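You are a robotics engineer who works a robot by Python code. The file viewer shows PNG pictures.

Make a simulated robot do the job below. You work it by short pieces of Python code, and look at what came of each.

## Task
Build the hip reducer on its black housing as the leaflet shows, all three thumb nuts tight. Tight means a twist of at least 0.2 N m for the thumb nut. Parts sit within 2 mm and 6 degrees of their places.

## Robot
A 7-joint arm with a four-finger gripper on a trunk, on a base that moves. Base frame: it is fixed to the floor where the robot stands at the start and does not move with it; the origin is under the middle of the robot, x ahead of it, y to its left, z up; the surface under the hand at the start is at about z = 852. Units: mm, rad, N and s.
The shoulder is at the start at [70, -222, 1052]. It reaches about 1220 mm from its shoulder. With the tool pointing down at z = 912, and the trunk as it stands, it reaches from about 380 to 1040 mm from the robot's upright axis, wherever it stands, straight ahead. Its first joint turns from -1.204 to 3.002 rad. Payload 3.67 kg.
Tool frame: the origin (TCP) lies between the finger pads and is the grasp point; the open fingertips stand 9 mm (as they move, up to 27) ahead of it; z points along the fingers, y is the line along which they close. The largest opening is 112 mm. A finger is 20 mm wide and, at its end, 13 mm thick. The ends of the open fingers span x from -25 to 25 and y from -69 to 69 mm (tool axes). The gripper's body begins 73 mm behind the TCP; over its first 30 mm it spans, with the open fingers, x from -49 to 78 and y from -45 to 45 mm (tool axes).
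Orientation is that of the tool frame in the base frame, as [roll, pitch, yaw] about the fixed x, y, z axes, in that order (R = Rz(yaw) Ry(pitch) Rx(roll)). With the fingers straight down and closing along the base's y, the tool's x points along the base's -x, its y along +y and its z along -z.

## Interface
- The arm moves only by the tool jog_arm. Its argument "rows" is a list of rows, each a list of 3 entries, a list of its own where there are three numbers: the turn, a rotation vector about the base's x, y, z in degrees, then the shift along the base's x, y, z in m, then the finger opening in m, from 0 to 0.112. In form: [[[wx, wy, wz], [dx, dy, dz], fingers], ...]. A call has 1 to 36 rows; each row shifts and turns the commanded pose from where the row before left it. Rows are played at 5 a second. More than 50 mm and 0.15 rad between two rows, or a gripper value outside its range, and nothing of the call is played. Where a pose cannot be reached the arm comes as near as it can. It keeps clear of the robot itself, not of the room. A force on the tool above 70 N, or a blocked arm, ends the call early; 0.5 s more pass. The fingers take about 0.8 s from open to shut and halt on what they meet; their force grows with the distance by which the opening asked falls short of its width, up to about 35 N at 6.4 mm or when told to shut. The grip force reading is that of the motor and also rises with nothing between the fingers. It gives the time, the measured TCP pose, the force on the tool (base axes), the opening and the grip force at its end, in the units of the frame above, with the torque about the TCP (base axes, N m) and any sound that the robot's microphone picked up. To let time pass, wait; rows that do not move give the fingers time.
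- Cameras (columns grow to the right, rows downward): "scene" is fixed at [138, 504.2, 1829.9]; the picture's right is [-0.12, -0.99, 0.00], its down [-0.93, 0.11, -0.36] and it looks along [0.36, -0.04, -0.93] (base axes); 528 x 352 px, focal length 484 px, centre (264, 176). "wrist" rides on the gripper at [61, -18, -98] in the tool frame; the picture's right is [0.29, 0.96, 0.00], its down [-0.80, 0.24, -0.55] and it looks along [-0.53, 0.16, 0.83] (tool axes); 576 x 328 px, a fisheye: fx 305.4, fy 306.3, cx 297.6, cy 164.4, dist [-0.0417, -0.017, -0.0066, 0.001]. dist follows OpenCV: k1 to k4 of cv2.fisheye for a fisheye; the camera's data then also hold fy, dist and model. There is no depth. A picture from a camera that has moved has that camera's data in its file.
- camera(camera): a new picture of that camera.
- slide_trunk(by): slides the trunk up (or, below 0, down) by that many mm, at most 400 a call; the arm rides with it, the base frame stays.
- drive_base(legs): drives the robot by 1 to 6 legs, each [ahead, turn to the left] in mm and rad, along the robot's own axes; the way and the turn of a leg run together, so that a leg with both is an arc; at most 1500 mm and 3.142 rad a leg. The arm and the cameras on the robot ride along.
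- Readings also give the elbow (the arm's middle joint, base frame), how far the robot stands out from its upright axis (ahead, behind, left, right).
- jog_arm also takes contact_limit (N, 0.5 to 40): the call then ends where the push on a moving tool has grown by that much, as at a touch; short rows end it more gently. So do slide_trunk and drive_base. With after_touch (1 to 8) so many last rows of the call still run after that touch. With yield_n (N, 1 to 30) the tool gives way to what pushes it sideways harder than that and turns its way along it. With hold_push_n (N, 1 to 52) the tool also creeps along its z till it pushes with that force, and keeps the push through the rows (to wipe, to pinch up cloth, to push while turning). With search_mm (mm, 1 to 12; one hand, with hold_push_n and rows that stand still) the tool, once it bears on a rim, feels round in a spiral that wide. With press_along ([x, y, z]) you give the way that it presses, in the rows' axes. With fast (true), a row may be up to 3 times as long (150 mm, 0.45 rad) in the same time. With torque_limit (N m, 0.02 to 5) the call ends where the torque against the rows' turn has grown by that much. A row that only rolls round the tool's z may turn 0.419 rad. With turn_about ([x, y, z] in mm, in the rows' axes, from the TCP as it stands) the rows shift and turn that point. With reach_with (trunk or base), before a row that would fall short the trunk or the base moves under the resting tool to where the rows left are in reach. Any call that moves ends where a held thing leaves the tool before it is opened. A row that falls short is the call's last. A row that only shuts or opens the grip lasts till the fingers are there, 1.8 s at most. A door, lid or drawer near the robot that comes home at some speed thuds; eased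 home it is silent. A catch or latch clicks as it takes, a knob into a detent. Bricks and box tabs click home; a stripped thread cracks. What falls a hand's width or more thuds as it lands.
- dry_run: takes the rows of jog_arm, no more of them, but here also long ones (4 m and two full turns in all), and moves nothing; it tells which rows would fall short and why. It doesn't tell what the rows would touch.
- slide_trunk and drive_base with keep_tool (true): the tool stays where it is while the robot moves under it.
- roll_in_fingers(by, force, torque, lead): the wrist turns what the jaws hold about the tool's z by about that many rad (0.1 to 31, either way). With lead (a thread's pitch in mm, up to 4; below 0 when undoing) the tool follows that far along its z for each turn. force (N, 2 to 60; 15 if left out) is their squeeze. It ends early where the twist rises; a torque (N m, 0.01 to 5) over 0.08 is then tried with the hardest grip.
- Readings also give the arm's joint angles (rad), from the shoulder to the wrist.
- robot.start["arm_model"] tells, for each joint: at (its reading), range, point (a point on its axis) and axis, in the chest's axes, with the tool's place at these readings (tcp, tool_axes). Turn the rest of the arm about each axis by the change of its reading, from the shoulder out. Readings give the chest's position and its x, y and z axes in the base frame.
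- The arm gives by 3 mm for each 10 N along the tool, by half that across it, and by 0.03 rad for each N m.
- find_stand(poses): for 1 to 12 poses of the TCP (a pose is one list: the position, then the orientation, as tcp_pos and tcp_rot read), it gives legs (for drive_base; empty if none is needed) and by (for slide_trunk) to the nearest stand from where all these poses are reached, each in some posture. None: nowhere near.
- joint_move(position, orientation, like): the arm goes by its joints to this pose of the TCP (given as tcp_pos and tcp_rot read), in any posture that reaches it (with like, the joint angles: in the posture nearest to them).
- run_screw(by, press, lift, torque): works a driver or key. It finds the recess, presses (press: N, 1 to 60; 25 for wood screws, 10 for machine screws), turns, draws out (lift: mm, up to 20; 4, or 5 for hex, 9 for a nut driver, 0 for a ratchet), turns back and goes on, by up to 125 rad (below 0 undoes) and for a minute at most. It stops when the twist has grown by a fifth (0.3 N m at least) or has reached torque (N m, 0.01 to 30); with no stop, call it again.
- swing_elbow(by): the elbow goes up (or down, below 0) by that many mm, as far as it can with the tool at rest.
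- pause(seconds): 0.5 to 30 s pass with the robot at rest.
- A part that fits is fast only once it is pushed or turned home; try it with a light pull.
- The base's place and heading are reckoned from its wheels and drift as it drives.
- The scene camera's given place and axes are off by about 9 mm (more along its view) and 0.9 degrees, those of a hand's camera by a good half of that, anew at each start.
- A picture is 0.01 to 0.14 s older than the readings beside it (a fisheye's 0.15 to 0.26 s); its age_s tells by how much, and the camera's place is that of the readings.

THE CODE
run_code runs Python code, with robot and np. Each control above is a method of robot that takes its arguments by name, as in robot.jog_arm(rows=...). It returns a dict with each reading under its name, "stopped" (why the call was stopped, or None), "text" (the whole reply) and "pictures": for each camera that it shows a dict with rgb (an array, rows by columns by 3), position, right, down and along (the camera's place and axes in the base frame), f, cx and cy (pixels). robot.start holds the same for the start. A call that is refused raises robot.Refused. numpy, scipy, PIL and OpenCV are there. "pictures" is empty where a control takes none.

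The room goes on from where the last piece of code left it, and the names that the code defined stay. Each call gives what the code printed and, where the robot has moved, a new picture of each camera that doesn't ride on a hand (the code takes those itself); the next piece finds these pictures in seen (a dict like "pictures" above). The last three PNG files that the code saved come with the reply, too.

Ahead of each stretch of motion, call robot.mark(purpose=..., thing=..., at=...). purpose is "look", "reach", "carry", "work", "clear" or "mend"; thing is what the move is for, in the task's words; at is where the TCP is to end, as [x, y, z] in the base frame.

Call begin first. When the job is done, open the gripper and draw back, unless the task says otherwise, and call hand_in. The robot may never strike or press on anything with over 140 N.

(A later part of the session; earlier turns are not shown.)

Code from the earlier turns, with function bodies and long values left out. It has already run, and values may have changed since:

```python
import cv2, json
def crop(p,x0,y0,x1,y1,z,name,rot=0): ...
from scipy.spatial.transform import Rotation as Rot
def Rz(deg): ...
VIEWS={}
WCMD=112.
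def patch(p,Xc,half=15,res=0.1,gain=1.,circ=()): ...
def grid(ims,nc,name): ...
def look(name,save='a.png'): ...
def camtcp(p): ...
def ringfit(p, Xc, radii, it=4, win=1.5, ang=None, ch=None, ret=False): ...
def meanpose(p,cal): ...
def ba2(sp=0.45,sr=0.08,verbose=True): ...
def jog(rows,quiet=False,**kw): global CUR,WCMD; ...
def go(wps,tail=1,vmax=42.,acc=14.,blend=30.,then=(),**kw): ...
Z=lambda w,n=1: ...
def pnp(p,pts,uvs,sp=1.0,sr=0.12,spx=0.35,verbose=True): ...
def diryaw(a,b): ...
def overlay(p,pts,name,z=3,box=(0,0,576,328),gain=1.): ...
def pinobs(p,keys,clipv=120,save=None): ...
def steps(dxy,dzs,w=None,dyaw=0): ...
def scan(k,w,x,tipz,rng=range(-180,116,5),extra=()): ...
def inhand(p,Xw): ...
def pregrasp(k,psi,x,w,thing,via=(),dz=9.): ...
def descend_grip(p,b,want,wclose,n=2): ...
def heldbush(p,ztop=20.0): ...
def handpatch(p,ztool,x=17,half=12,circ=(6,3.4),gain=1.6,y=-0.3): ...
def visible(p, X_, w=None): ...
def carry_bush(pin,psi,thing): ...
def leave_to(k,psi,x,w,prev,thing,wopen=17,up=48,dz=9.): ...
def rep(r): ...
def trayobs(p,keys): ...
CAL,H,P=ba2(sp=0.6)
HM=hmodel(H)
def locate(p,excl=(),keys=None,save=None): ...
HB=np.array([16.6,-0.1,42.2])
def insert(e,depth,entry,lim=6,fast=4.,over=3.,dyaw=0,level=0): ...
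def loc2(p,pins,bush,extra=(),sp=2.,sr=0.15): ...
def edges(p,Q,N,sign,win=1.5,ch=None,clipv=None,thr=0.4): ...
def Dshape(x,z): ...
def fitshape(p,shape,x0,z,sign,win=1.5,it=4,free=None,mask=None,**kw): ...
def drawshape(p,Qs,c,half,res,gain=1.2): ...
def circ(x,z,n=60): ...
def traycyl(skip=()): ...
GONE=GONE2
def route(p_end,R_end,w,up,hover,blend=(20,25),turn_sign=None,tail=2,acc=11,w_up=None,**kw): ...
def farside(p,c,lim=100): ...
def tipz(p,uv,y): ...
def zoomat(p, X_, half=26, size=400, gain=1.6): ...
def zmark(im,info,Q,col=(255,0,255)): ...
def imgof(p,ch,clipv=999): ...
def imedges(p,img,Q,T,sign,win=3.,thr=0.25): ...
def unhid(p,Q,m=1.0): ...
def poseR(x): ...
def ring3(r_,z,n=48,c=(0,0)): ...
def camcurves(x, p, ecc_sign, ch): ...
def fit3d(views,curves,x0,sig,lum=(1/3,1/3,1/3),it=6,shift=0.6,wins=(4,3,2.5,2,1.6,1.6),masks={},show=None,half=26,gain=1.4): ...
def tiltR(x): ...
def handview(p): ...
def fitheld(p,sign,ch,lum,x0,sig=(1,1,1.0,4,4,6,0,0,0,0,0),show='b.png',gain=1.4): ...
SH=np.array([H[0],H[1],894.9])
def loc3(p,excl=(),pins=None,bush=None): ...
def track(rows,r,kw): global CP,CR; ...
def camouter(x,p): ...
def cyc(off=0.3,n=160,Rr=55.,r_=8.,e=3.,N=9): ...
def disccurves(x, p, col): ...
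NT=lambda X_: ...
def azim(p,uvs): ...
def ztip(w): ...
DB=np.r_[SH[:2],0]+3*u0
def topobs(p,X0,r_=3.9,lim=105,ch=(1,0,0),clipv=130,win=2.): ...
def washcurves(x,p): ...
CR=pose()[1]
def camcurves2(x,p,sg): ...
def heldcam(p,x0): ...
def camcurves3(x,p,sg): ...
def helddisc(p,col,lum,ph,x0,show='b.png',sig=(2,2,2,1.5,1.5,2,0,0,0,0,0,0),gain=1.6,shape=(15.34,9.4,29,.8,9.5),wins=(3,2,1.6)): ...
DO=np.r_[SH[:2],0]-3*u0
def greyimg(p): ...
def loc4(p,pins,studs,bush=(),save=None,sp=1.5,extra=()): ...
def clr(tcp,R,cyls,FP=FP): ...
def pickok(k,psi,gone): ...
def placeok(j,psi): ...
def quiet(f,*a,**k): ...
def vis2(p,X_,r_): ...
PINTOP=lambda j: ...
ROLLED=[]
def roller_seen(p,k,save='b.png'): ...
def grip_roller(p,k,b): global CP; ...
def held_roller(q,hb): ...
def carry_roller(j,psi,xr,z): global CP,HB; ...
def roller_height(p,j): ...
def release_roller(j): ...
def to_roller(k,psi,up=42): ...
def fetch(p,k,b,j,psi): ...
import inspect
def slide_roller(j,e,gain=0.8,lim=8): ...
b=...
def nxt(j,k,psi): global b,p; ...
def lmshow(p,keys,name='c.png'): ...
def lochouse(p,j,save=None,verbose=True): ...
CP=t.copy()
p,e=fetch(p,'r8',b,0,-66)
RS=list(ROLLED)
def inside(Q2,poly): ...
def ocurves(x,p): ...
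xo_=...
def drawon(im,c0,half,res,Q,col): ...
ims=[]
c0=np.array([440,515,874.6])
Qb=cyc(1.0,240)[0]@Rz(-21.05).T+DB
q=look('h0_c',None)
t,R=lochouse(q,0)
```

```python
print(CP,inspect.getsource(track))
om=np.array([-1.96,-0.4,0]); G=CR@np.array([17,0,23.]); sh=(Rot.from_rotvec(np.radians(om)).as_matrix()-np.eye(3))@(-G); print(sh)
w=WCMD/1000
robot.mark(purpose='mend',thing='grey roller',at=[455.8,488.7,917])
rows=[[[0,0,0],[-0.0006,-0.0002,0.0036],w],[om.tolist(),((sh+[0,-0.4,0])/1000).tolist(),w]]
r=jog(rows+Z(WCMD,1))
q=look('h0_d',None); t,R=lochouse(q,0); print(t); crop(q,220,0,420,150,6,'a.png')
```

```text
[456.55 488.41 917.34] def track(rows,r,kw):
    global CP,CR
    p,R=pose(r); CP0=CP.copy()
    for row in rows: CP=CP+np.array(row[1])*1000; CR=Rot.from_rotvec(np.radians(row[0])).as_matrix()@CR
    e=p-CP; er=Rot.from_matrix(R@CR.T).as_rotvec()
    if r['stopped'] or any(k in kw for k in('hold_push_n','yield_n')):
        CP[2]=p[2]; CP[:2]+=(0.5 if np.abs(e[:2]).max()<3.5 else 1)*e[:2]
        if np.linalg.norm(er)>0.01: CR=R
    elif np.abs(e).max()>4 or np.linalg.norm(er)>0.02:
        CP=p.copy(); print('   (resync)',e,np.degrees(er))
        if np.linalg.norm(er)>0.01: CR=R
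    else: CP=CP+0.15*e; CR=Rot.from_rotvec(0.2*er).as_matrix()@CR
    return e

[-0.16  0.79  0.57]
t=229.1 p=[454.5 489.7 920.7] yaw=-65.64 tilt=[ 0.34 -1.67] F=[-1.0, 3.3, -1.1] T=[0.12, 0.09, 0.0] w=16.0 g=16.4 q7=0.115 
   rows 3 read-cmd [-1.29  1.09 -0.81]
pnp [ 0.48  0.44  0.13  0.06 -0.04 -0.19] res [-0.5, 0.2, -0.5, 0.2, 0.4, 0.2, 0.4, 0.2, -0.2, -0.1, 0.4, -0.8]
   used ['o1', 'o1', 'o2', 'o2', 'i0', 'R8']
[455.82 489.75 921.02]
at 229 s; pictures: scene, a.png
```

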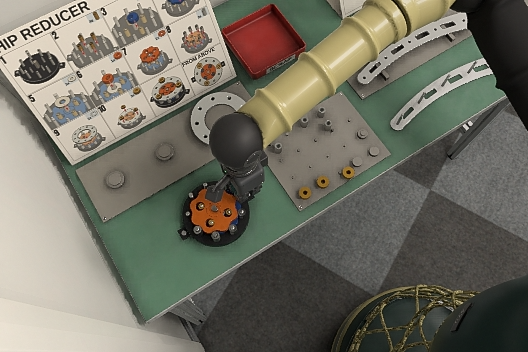

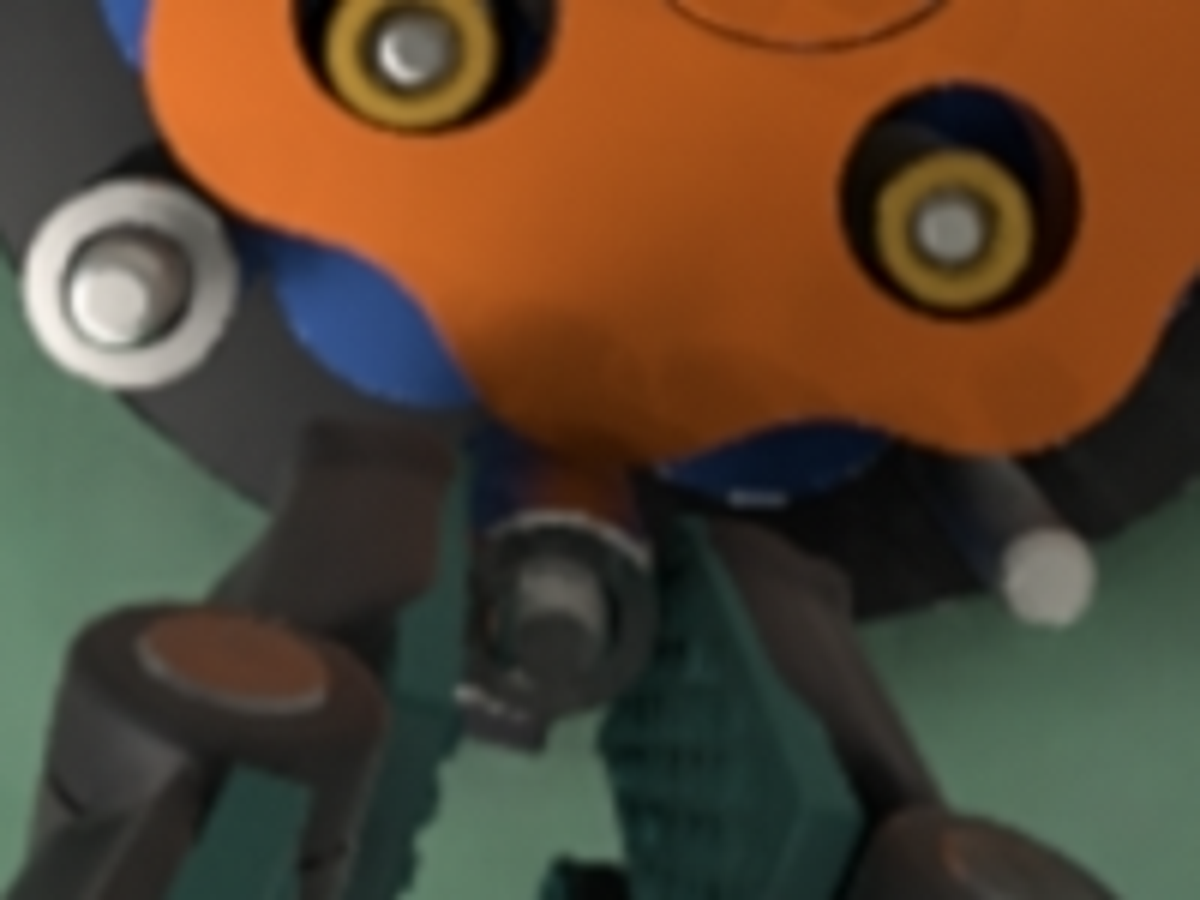

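```python
r=jog(steps([0,0],[1.0,1.2,1.2,1.2])+Z(WCMD,1),contact_limit=12)
q=look('h0_e',None); t,R=lochouse(q,0); print(t); crop(q,220,0,420,150,6,'a.png')
```

```text
t=230.2 p=[455.  491.5 915.7] yaw=-65.64 tilt=[ 0.46 -1.8 ] F=[-1.7, 2.2, 1.2] T=[0.1, 0.1, 0.01] w=16.0 g=17.2 q7=0.117 
   rows 5 read-cmd [-0.59  2.73 -1.09]
pnp [ 0.45 -0.67  2.    0.01 -0.04 -0.08] res [-0.2, 0.5, -0.2, 0.5, 0.1, -0.1, 0.1, -0.1, -0.1, 0.0, 0.2, -0.7]
   used ['o1', 'o1', 'o2', 'o2', 'i0', 'R8']
[455.97 489.7  916.96]
at 230 s; pictures: scene, a.png
```

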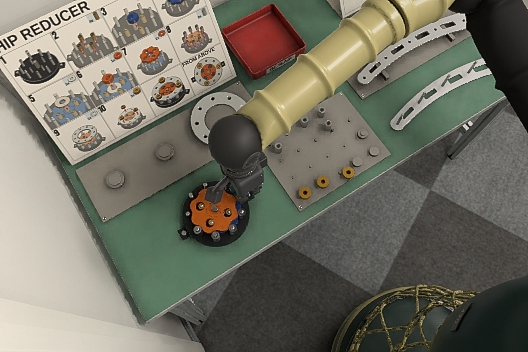

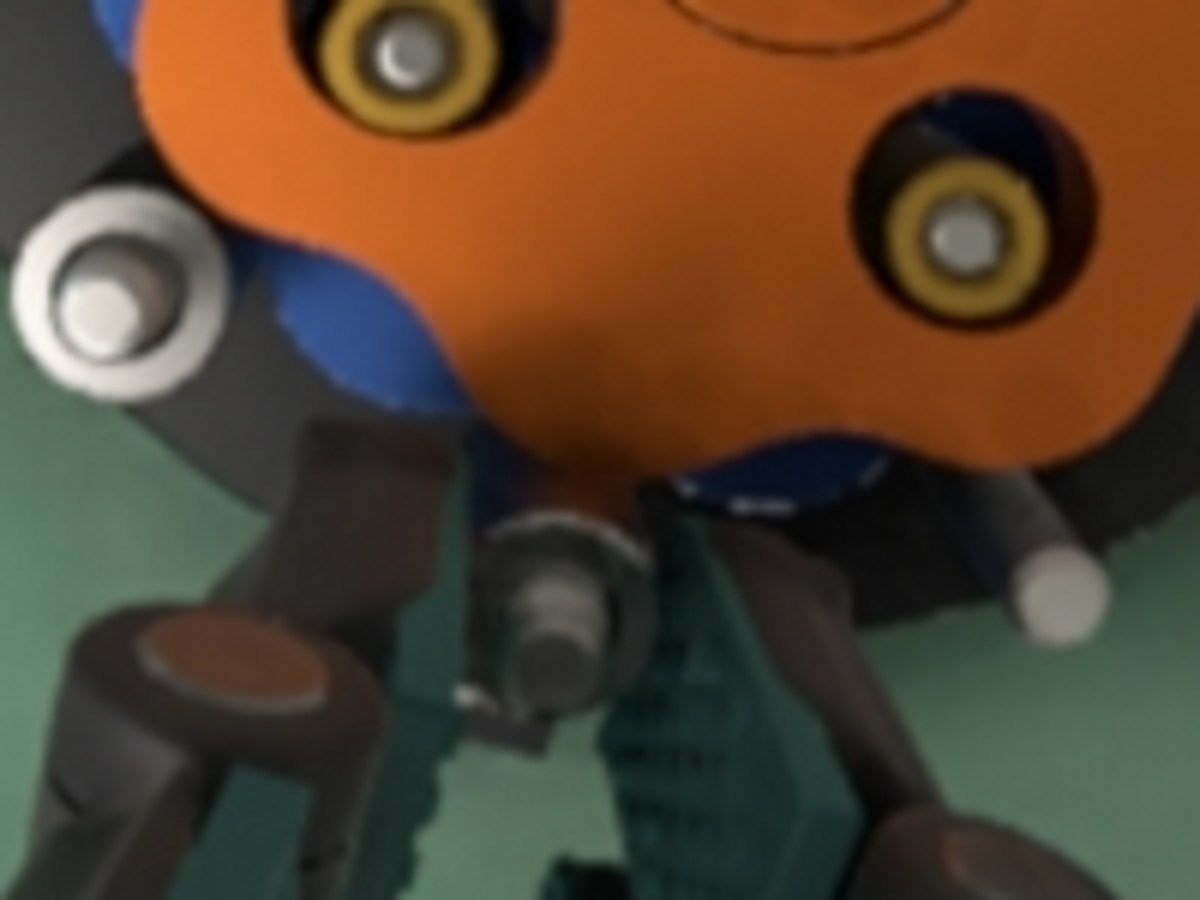

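```python
ROLLED.remove(0)
print([(a,round(pickok('r5',a,GONE+['r4','r2']),1)) for a in range(10,90,10)],[(a,round(pickok('r1',a,GONE+['r4','r2','r5']),1)) for a in range(40,100,10)])
nxt(0,'r4',-28)
```

```text
[(10, 99), (20, 99), (30, 99), (40, 99), (50, 99), (60, 99), (70, 99), (80, 99)] [(40, 99), (50, 99), (60, 99), (70, 99), (80, 99), (90, 99)]
   roller top 890.0
t=234.1 p=[635.3 286.5 913.5] yaw=-28.11 tilt=[-0.13  0.24] F=[1.2, -0.5, 0.3] T=[-0.01, -0.03, 0.01] w=21.8 g=0.1 q7=-0.852 {'mean force': [0.36, -0.07, -0.14]}
   rows 14 read-cmd [-1.04 -0.5  -1.3 ]
pnp [-0.67  1.58 -0.02  0.04  0.02 -0.03] res [-0.0, 0.2, 0.0, -0.2]
   r4 ['r2', 'r5'] coarse [-0.4  0.2] fine [-0.18 -0.24] [3.11 8.45] 0.1 59 in hand [15.8  -0.02 33.71]
at 234 s; pictures: scene, c.png, a.png
```

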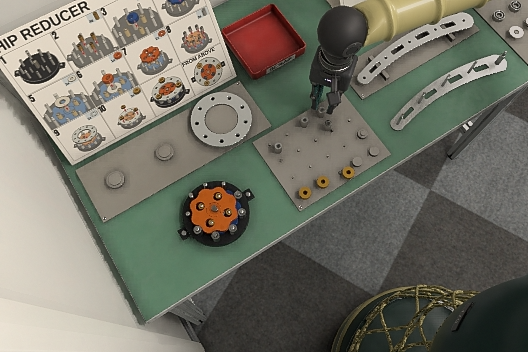

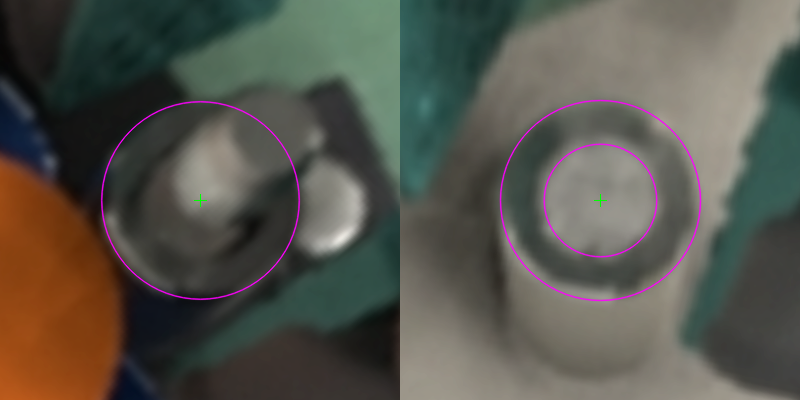

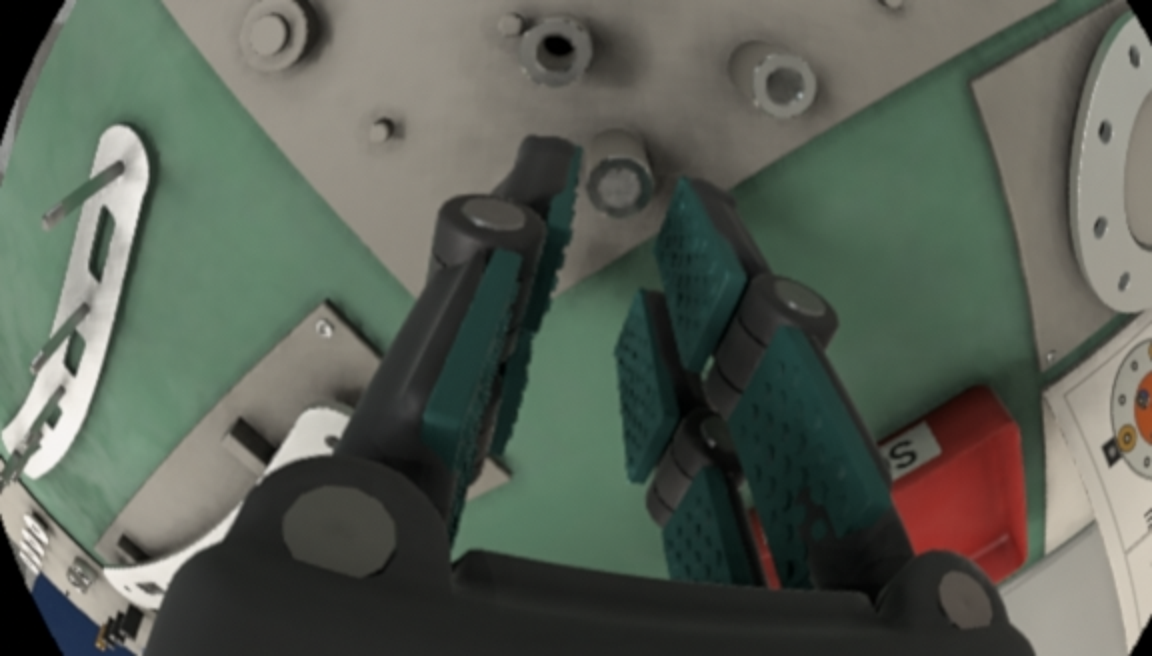

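```python
print(placeok(1,-28),ROLLED)
p,e=fetch(p,'r4',b,1,-28)
```

```text
4.287442709108742 [8, 7, 6, 5, 0]
t=235.8 p=[637.9 286.4 900.4] yaw=-27.99 tilt=[-0.32  0.13] F=[-1.0, 0.5, -0.2] T=[-0.01, 0.05, -0.04] w=16.1 g=20.0 q7=-0.852 {'mean force': [-0.33, 0.37, 0.55]}
   rows 7 read-cmd [ 1.15 -0.22  0.29]
pnp [-1.01  0.79 -0.99  0.02  0.03 -0.04] res [-0.1, 0.2, 0.1, -0.2]
   by tray [17.67 -0.63 19.54] ['r2', 'r5']
   by ring x 18.2 0.18 110
t=238.9 p=[493.7 525.1 947.8] yaw=-28.11 tilt=[ 0.19 -0.  ] F=[0.1, -0.1, -0.2] T=[-0.03, -0.01, -0.01] w=16.1 g=20.6 q7=-0.627 {'mean force': [0.46, -0.05, -0.21]}
   rows 15 read-cmd [1.73 2.53 1.06]
pnp [-0.58 -0.87  0.13  0.    0.02 -0.06] res [-0.1, 0.1, -0.1, 0.1, 0.2, 0.2, -0.2, -0.1, 0.2, -0.3]
   used ['o2', 'o2', 'o3', 'i0', 'R0']
   e [0.43 0.82 5.48] t-CP [-0.05  0.42  0.39] tilt [ 0.25 -0.04]
   by ring x 18.35 0.26 110
at 239 s; pictures: scene, a.png, b.png
```

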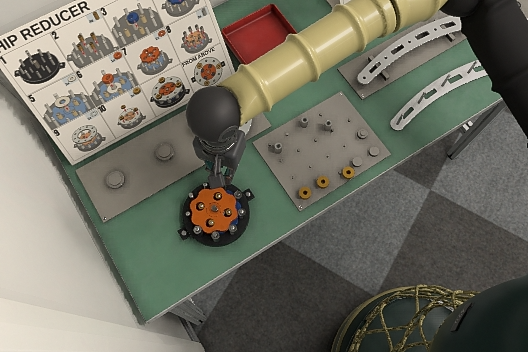

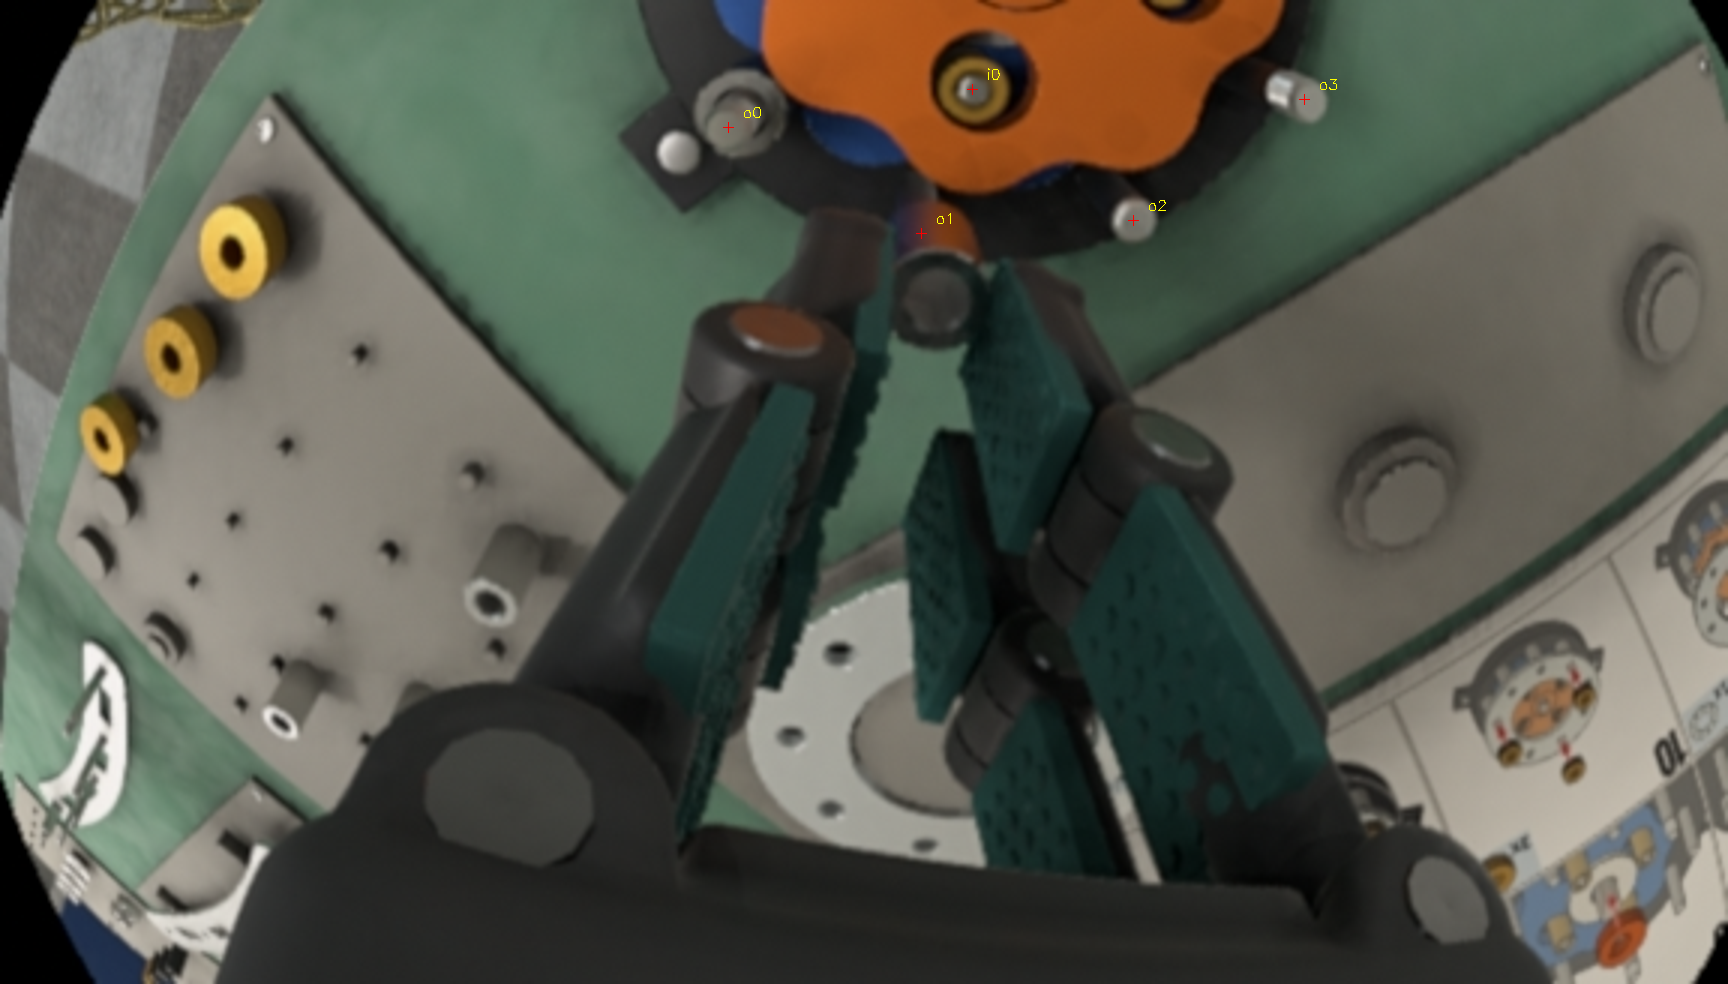

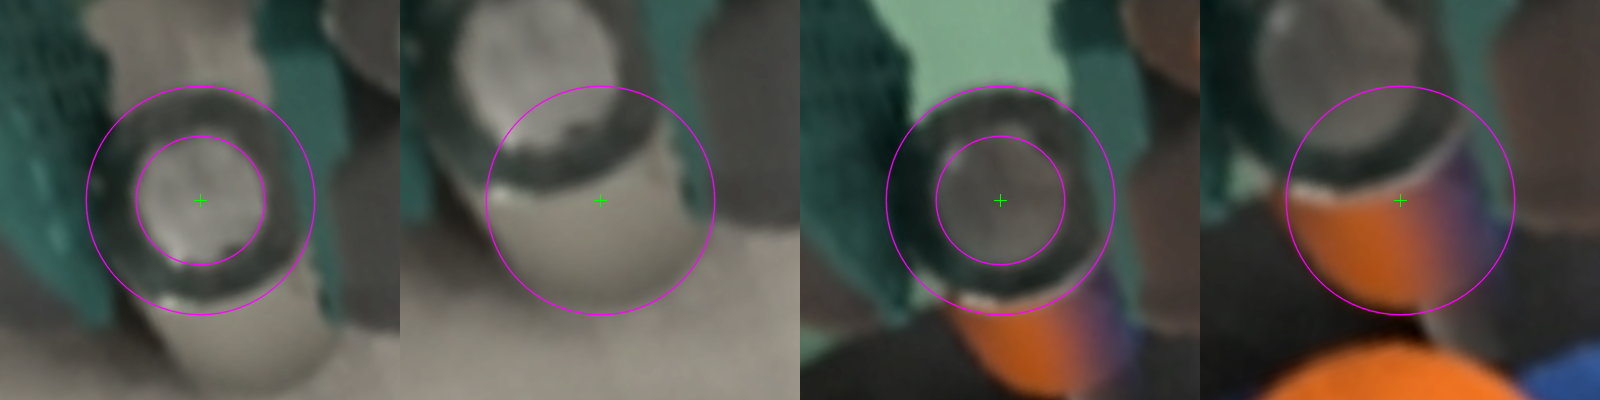

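```python
def slide_roller(j,e,gain=0.7,lim=8,out=0.4):
    z0=CP[2]; depth=z0-917.0; s_=float(np.clip(e[2]-1.8,0.2,2.0)); dz=[s_]; io=None
    while s_<depth-0.01:
        zb=z0-s_-HB[2]
        if io is None and zb<PINTOP(j)-3.5: io=len(dz)
        st_=2.0 if zb>PINTOP(j)-3.5 else (2.5 if 884<zb<892 or 872<zb<879 else 4.0)
        st_=min(st_,depth-s_); dz.append(st_); s_+=st_
    rows=steps(-np.array(e[:2])*gain,dz); u=(HM['o%d'%j]-SH)[:2]/55*out/1000
    rows[io][1][0]+=u[0]; rows[io][1][1]+=u[1]
    r=jog(rows+Z(WCMD,1),contact_limit=lim)
    print('   travel',round(z0-r['tcp_pos'][2],1),'of',round(depth,1))
    return r['tcp_pos'][2]<921.0 and not r['stopped']
ok=slide_roller(1,e); print(ok)
if ok: nxt(1,'r2',12)
else: q=look('h1_b')
```

```text
t=241.7 p=[490.7 522.4 917.5] yaw=-27.94 tilt=[0.02 0.03] F=[-6.6, 1.7, 1.4] T=[0.06, 0.15, 0.04] w=16.1 g=20.4 q7=-0.621 
   rows 13 read-cmd [-1.53 -0.22  0.5 ]
   travel 29.8 of 30.3
True
   roller top 890.0
t=246.3 p=[620.2 341.9 914.6] yaw=11.89 tilt=[0.19 0.19] F=[-0.1, -0.2, 0.5] T=[-0.02, 0.0, 0.0] w=21.7 g=0.1 q7=-1.499 {'mean force': [-0.02, -0.04, -0.12]}
   rows 13 read-cmd [ 0.5   1.42 -0.2 ]
pnp [-0.89 -0.44 -0.23 -0.02  0.03  0.02] res [0.0, -0.1]
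   r2 ['r1'] coarse [-1.   0.4] fine [-0.63 -0.08] [3.91 8.36] 0.16 93 in hand [17.49 -0.25 34.  ]
at 246 s; pictures: scene, c.png, a.png
```

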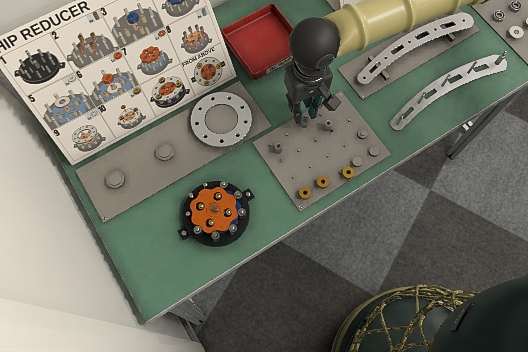

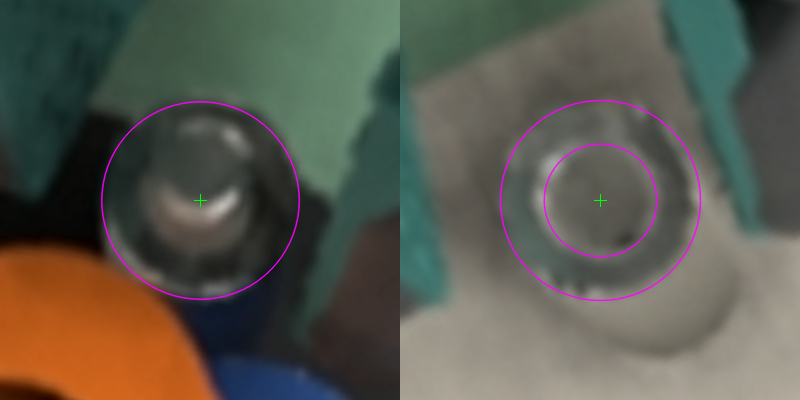

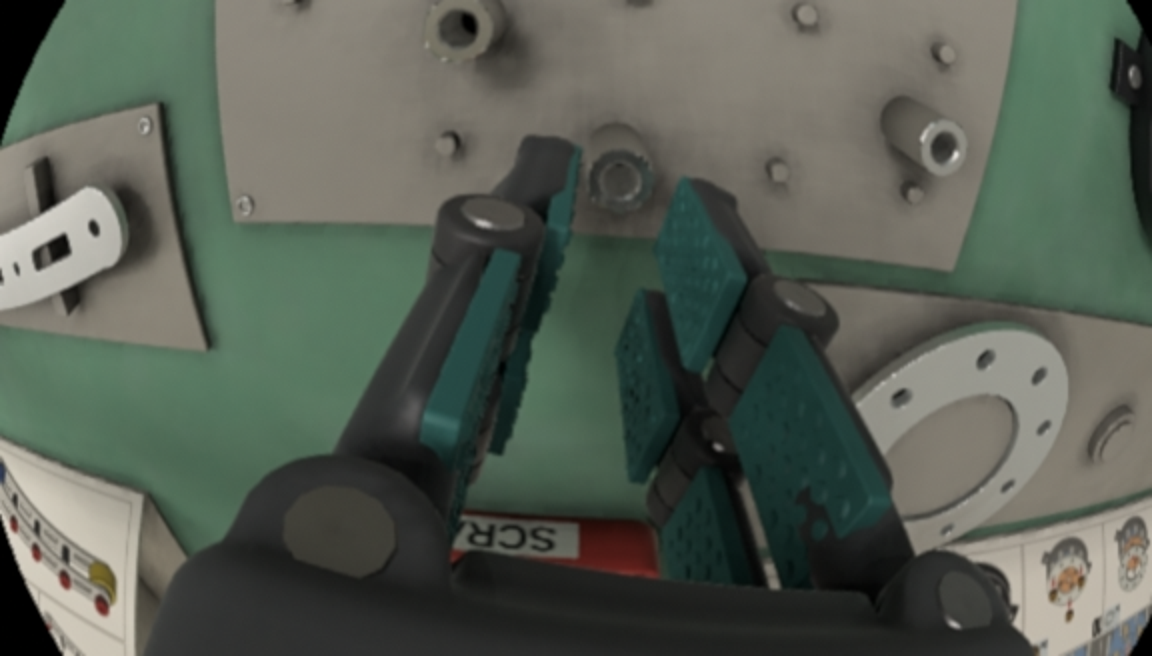

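```python
print(placeok(2,12))
p,e=fetch(p,'r2',b,2,12)
```

```text
4.287442709108763
t=248.2 p=[619.5 341.3 899. ] yaw=11.95 tilt=[0.08 0.17] F=[-0.6, 0.2, 0.5] T=[0.0, 0.03, -0.03] w=15.5 g=20.2 q7=-1.496 {'mean force': [-0.05, -0.02, 0.27]}
   rows 7 read-cmd [ 0.32  0.85 -1.12]
pnp [-0.99 -0.1   0.01 -0.    0.03  0.02] res [0.0, -0.0]
   by tray [17.09 -0.93 19.72] ['r1']
   by ring x 17.07 0.25 96
t=251.5 p=[497.2 572.7 947.5] yaw=11.95 tilt=[0.08 0.17] F=[-0.2, 0.3, -0.3] T=[-0.02, 0.02, 0.01] w=15.5 g=20.7 q7=-1.368 {'mean force': [-0.02, 0.04, -0.58]}
   rows 14 read-cmd [0.57 0.76 0.58]
pnp [-0.44 -0.92  0.03 -0.01  0.01 -0.05] res [-0.0, 0.0, -0.0, 0.0, 0.1, 0.2, -0.2, 0.1, -0.0, -0.5]
   used ['o4', 'o4', 'o3', 'i1', 'R1']
   e [ 0.92 -0.36  4.56] t-CP [ 0.72 -0.66 -0.47] tilt [0.15 0.2 ]
   by ring x 16.87 0.14 95
at 251 s; pictures: scene, a.png, b.png
```

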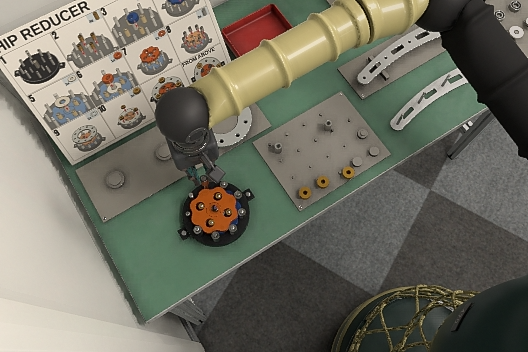

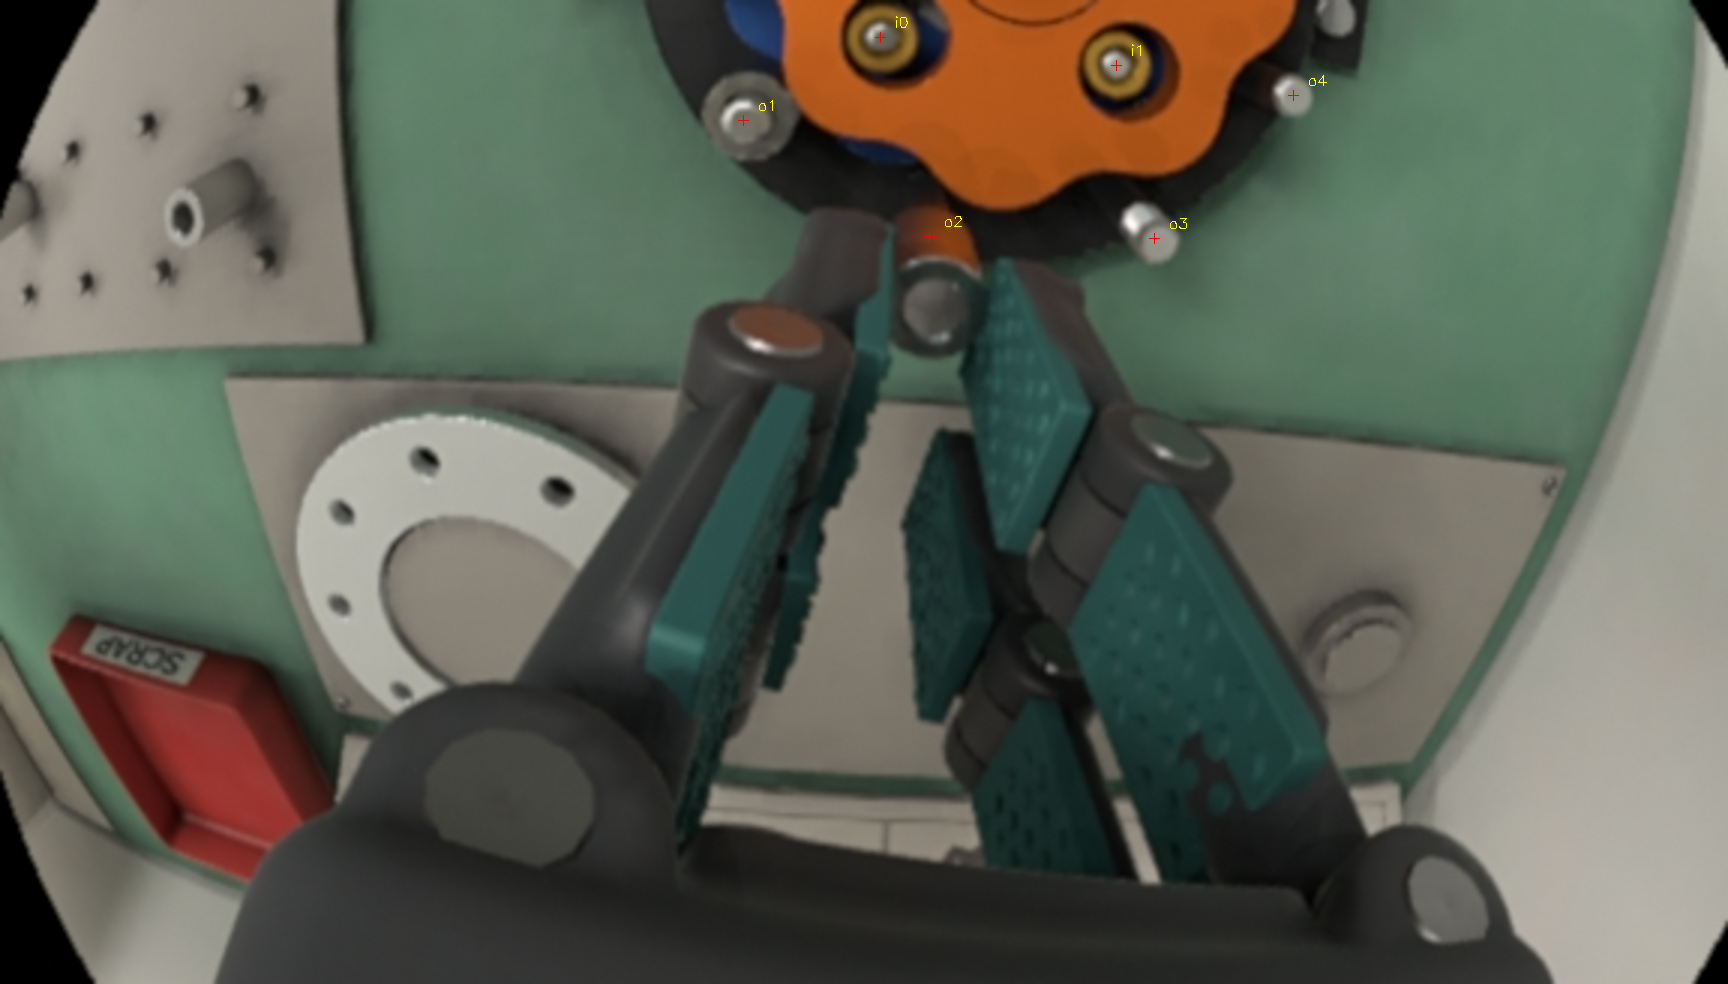

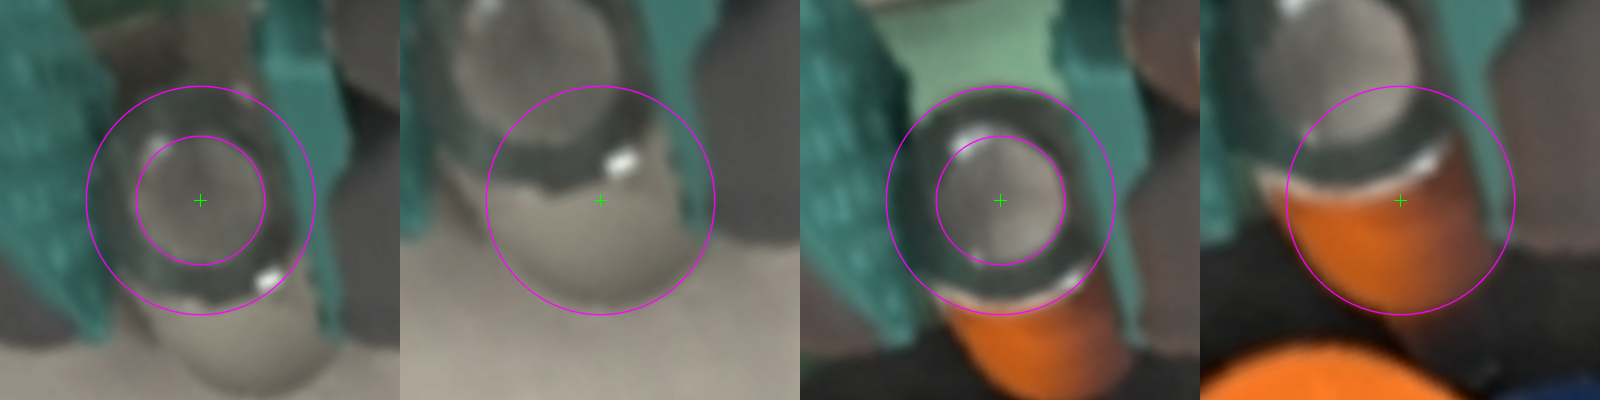

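```python
ok=slide_roller(2,e,out=0.3); print(ok)
if ok: nxt(2,'r5',40)
else: q=look('h2_b')
```

```text
t=254.3 p=[495.7 572.1 918.4] yaw=11.95 tilt=[0.03 0.39] F=[-3.5, 3.3, 1.4] T=[0.08, 0.09, -0.05] w=15.5 g=19.9 q7=-1.356 
   rows 13 read-cmd [-1.38  0.38  1.4 ]
   travel 28.1 of 29.5
True
   roller top 888.25
t=259.0 p=[601.2 297.8 915.7] yaw=39.97 tilt=[-0.03 -0.14] F=[-0.7, -0.3, -0.2] T=[-0.01, 0.0, -0.06] w=22.0 g=0.0 q7=-1.955 {'mean force': [-0.13, -0.08, -0.39]}
   rows 15 read-cmd [ 1.3  -0.37  0.9 ]
pnp [-0.05  0.94 -0.79 -0.04  0.06 -0.11] res [0.2, 0.2, -0.2, -0.3]
   r5 ['n1', 'r1'] coarse [-0.2  0.8] fine [-0.02  0.28] [3.86 8.6 ] 0.1 67 in hand [19.01  1.14 34.9 ]
at 259 s; pictures: scene, c.png, a.png
```

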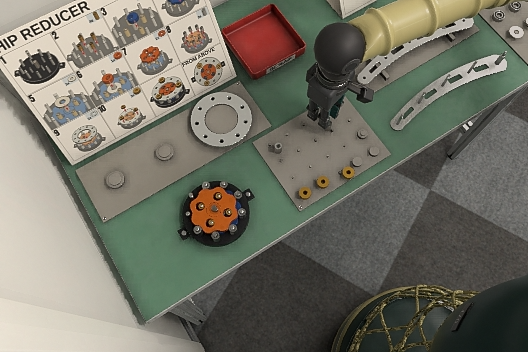

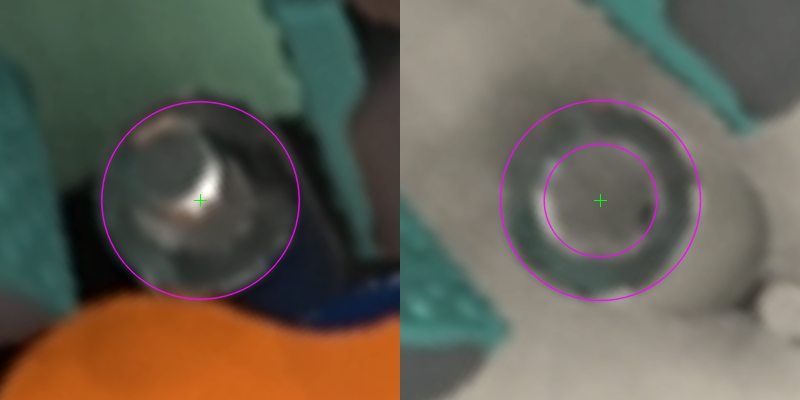

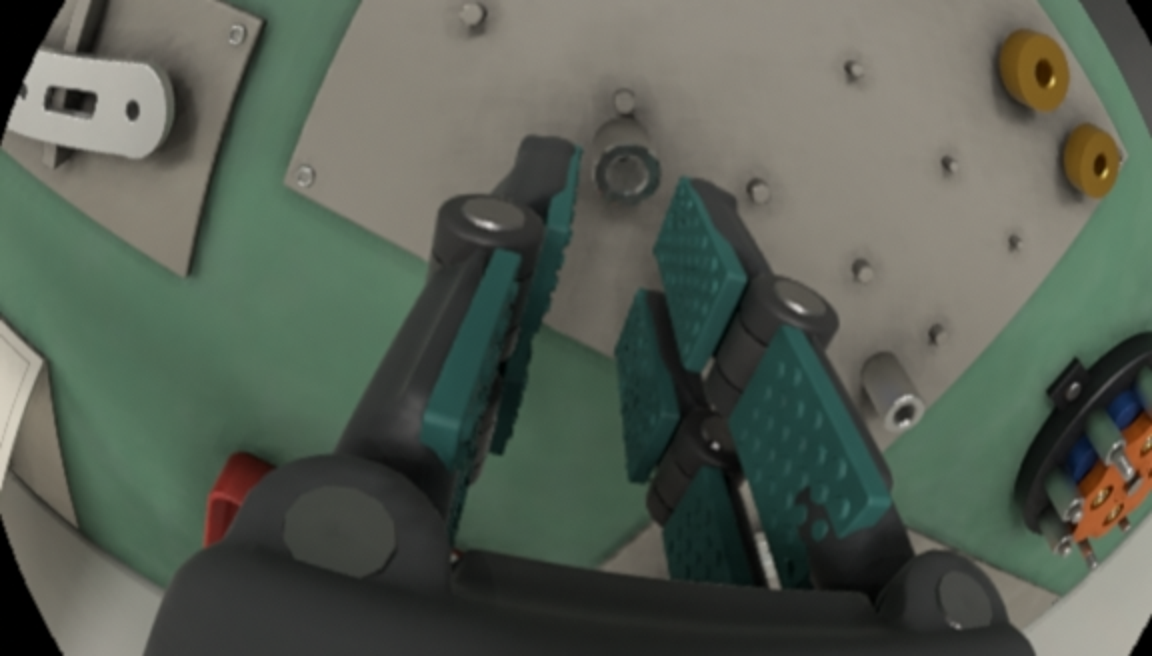

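```python
print(placeok(3,42))
p,e=fetch(p,'r5',b,3,42)
```

```text
5.215652823615242
t=260.9 p=[600.6 298.8 900. ] yaw=39.97 tilt=[-0.15 -0.08] F=[0.2, 0.1, 0.2] T=[-0.01, -0.01, 0.03] w=16.0 g=17.2 q7=-1.946 {'mean force': [-0.24, -0.01, 0.0]}
   rows 7 read-cmd [1.8  0.65 0.31]
pnp [-1.48  0.17  0.11 -0.05  0.12 -0.05] res [0.4, 0.1, -0.2, -0.2]
   by tray [16.23 -1.02 19.82] ['n1', 'r1']
   by ring x 16.26 0.29 97
t=264.3 p=[469.6 607.5 957.2] yaw=42.03 tilt=[ 0.02 -0.11] F=[-0.6, 0.1, -0.1] T=[-0.04, 0.0, 0.01] w=16.0 g=17.1 q7=-1.878 {'mean force': [-0.25, -0.09, -0.1]}
   rows 16 read-cmd [-1.29 -2.88  0.38]
pnp [-0.16 -0.36  0.51 -0.    0.    0.01] res [0.1, 0.2, 0.1, 0.2, -0.1, -0.1, -0.1, -0.2, 0.0, -0.1]
   used ['o4', 'o4', 'i1', 'R5', 'R2']
   e [-0.82 -2.58  5.93] t-CP [-0.72 -2.05  0.88] tilt [ 0.11 -0.11]
   by ring x 16.25 0.21 97
at 264 s; pictures: scene, a.png, b.png
```

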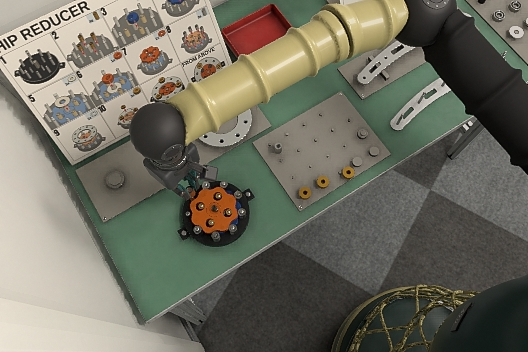

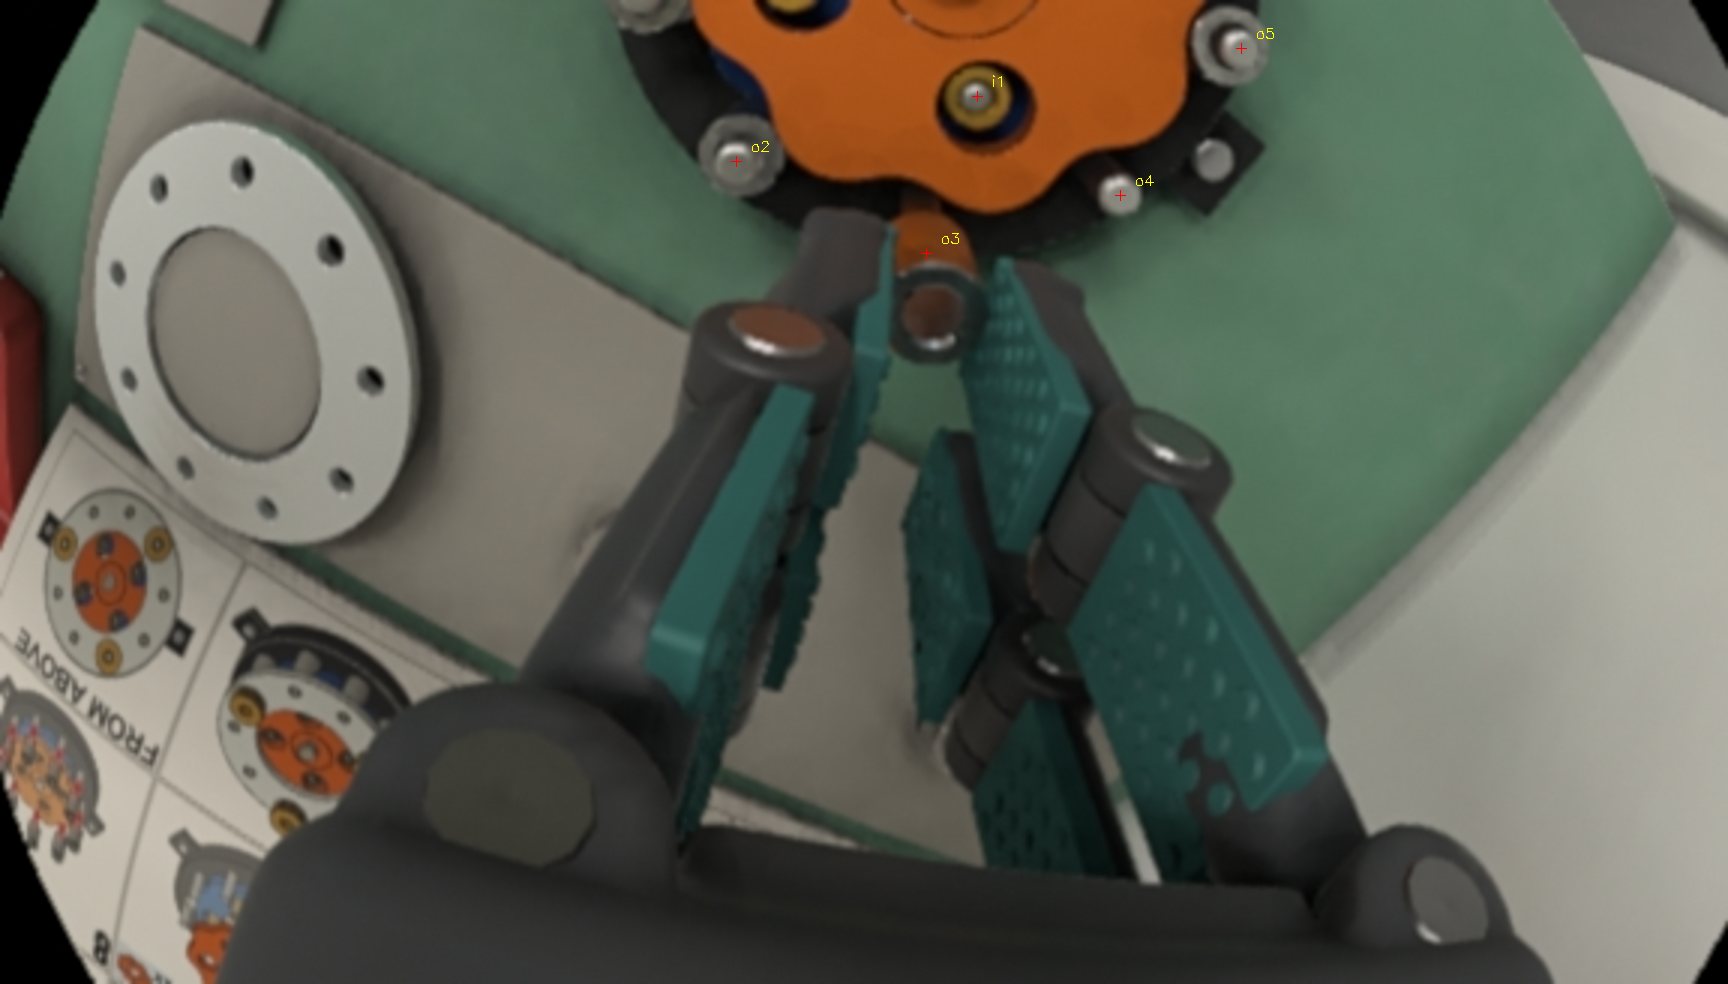

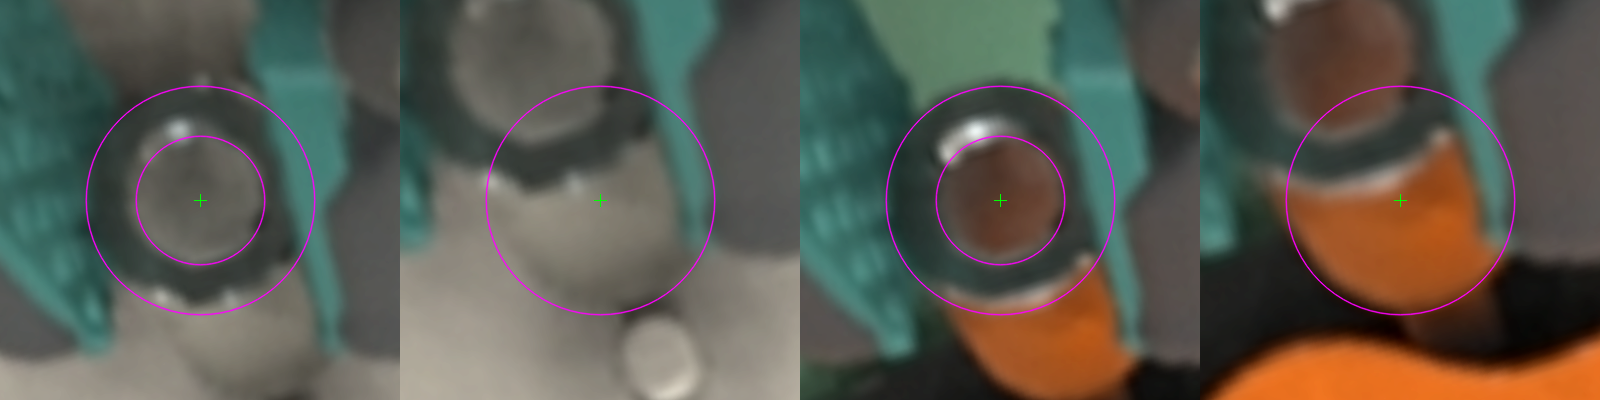

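```python
def trim(j,e,gain=0.8):
    global CP
    jog(steps(-np.array(e[:2])*gain,[e[2]-2.8])+Z(WCMD,1),quiet=True)
    p=look('h%d_t'%j,None); t,R=lochouse(p,j,'a.png'); e=t+R@HB-np.r_[HM['o%d'%j][:2],PINTOP(j)]; print('   e',e); CP=t.copy(); return p,e
p,e=trim(3,e)
if np.hypot(*e[:2])<1.3:
    ok=slide_roller(3,e,out=0.2); print(ok)
    if ok: nxt(3,'r1',62)
    else: q=look('h3_b')
```

```text
pnp [-0.17 -1.52  1.18 -0.02  0.01 -0.02] res [0.1, 0.1, 0.1, 0.1, -0.0, -0.2, -0.1, -0.1]
   used ['o4', 'o4', 'i1', 'R2']
   e [-0.22 -1.92  4.51]
at 265 s; pictures: scene, a.png
```

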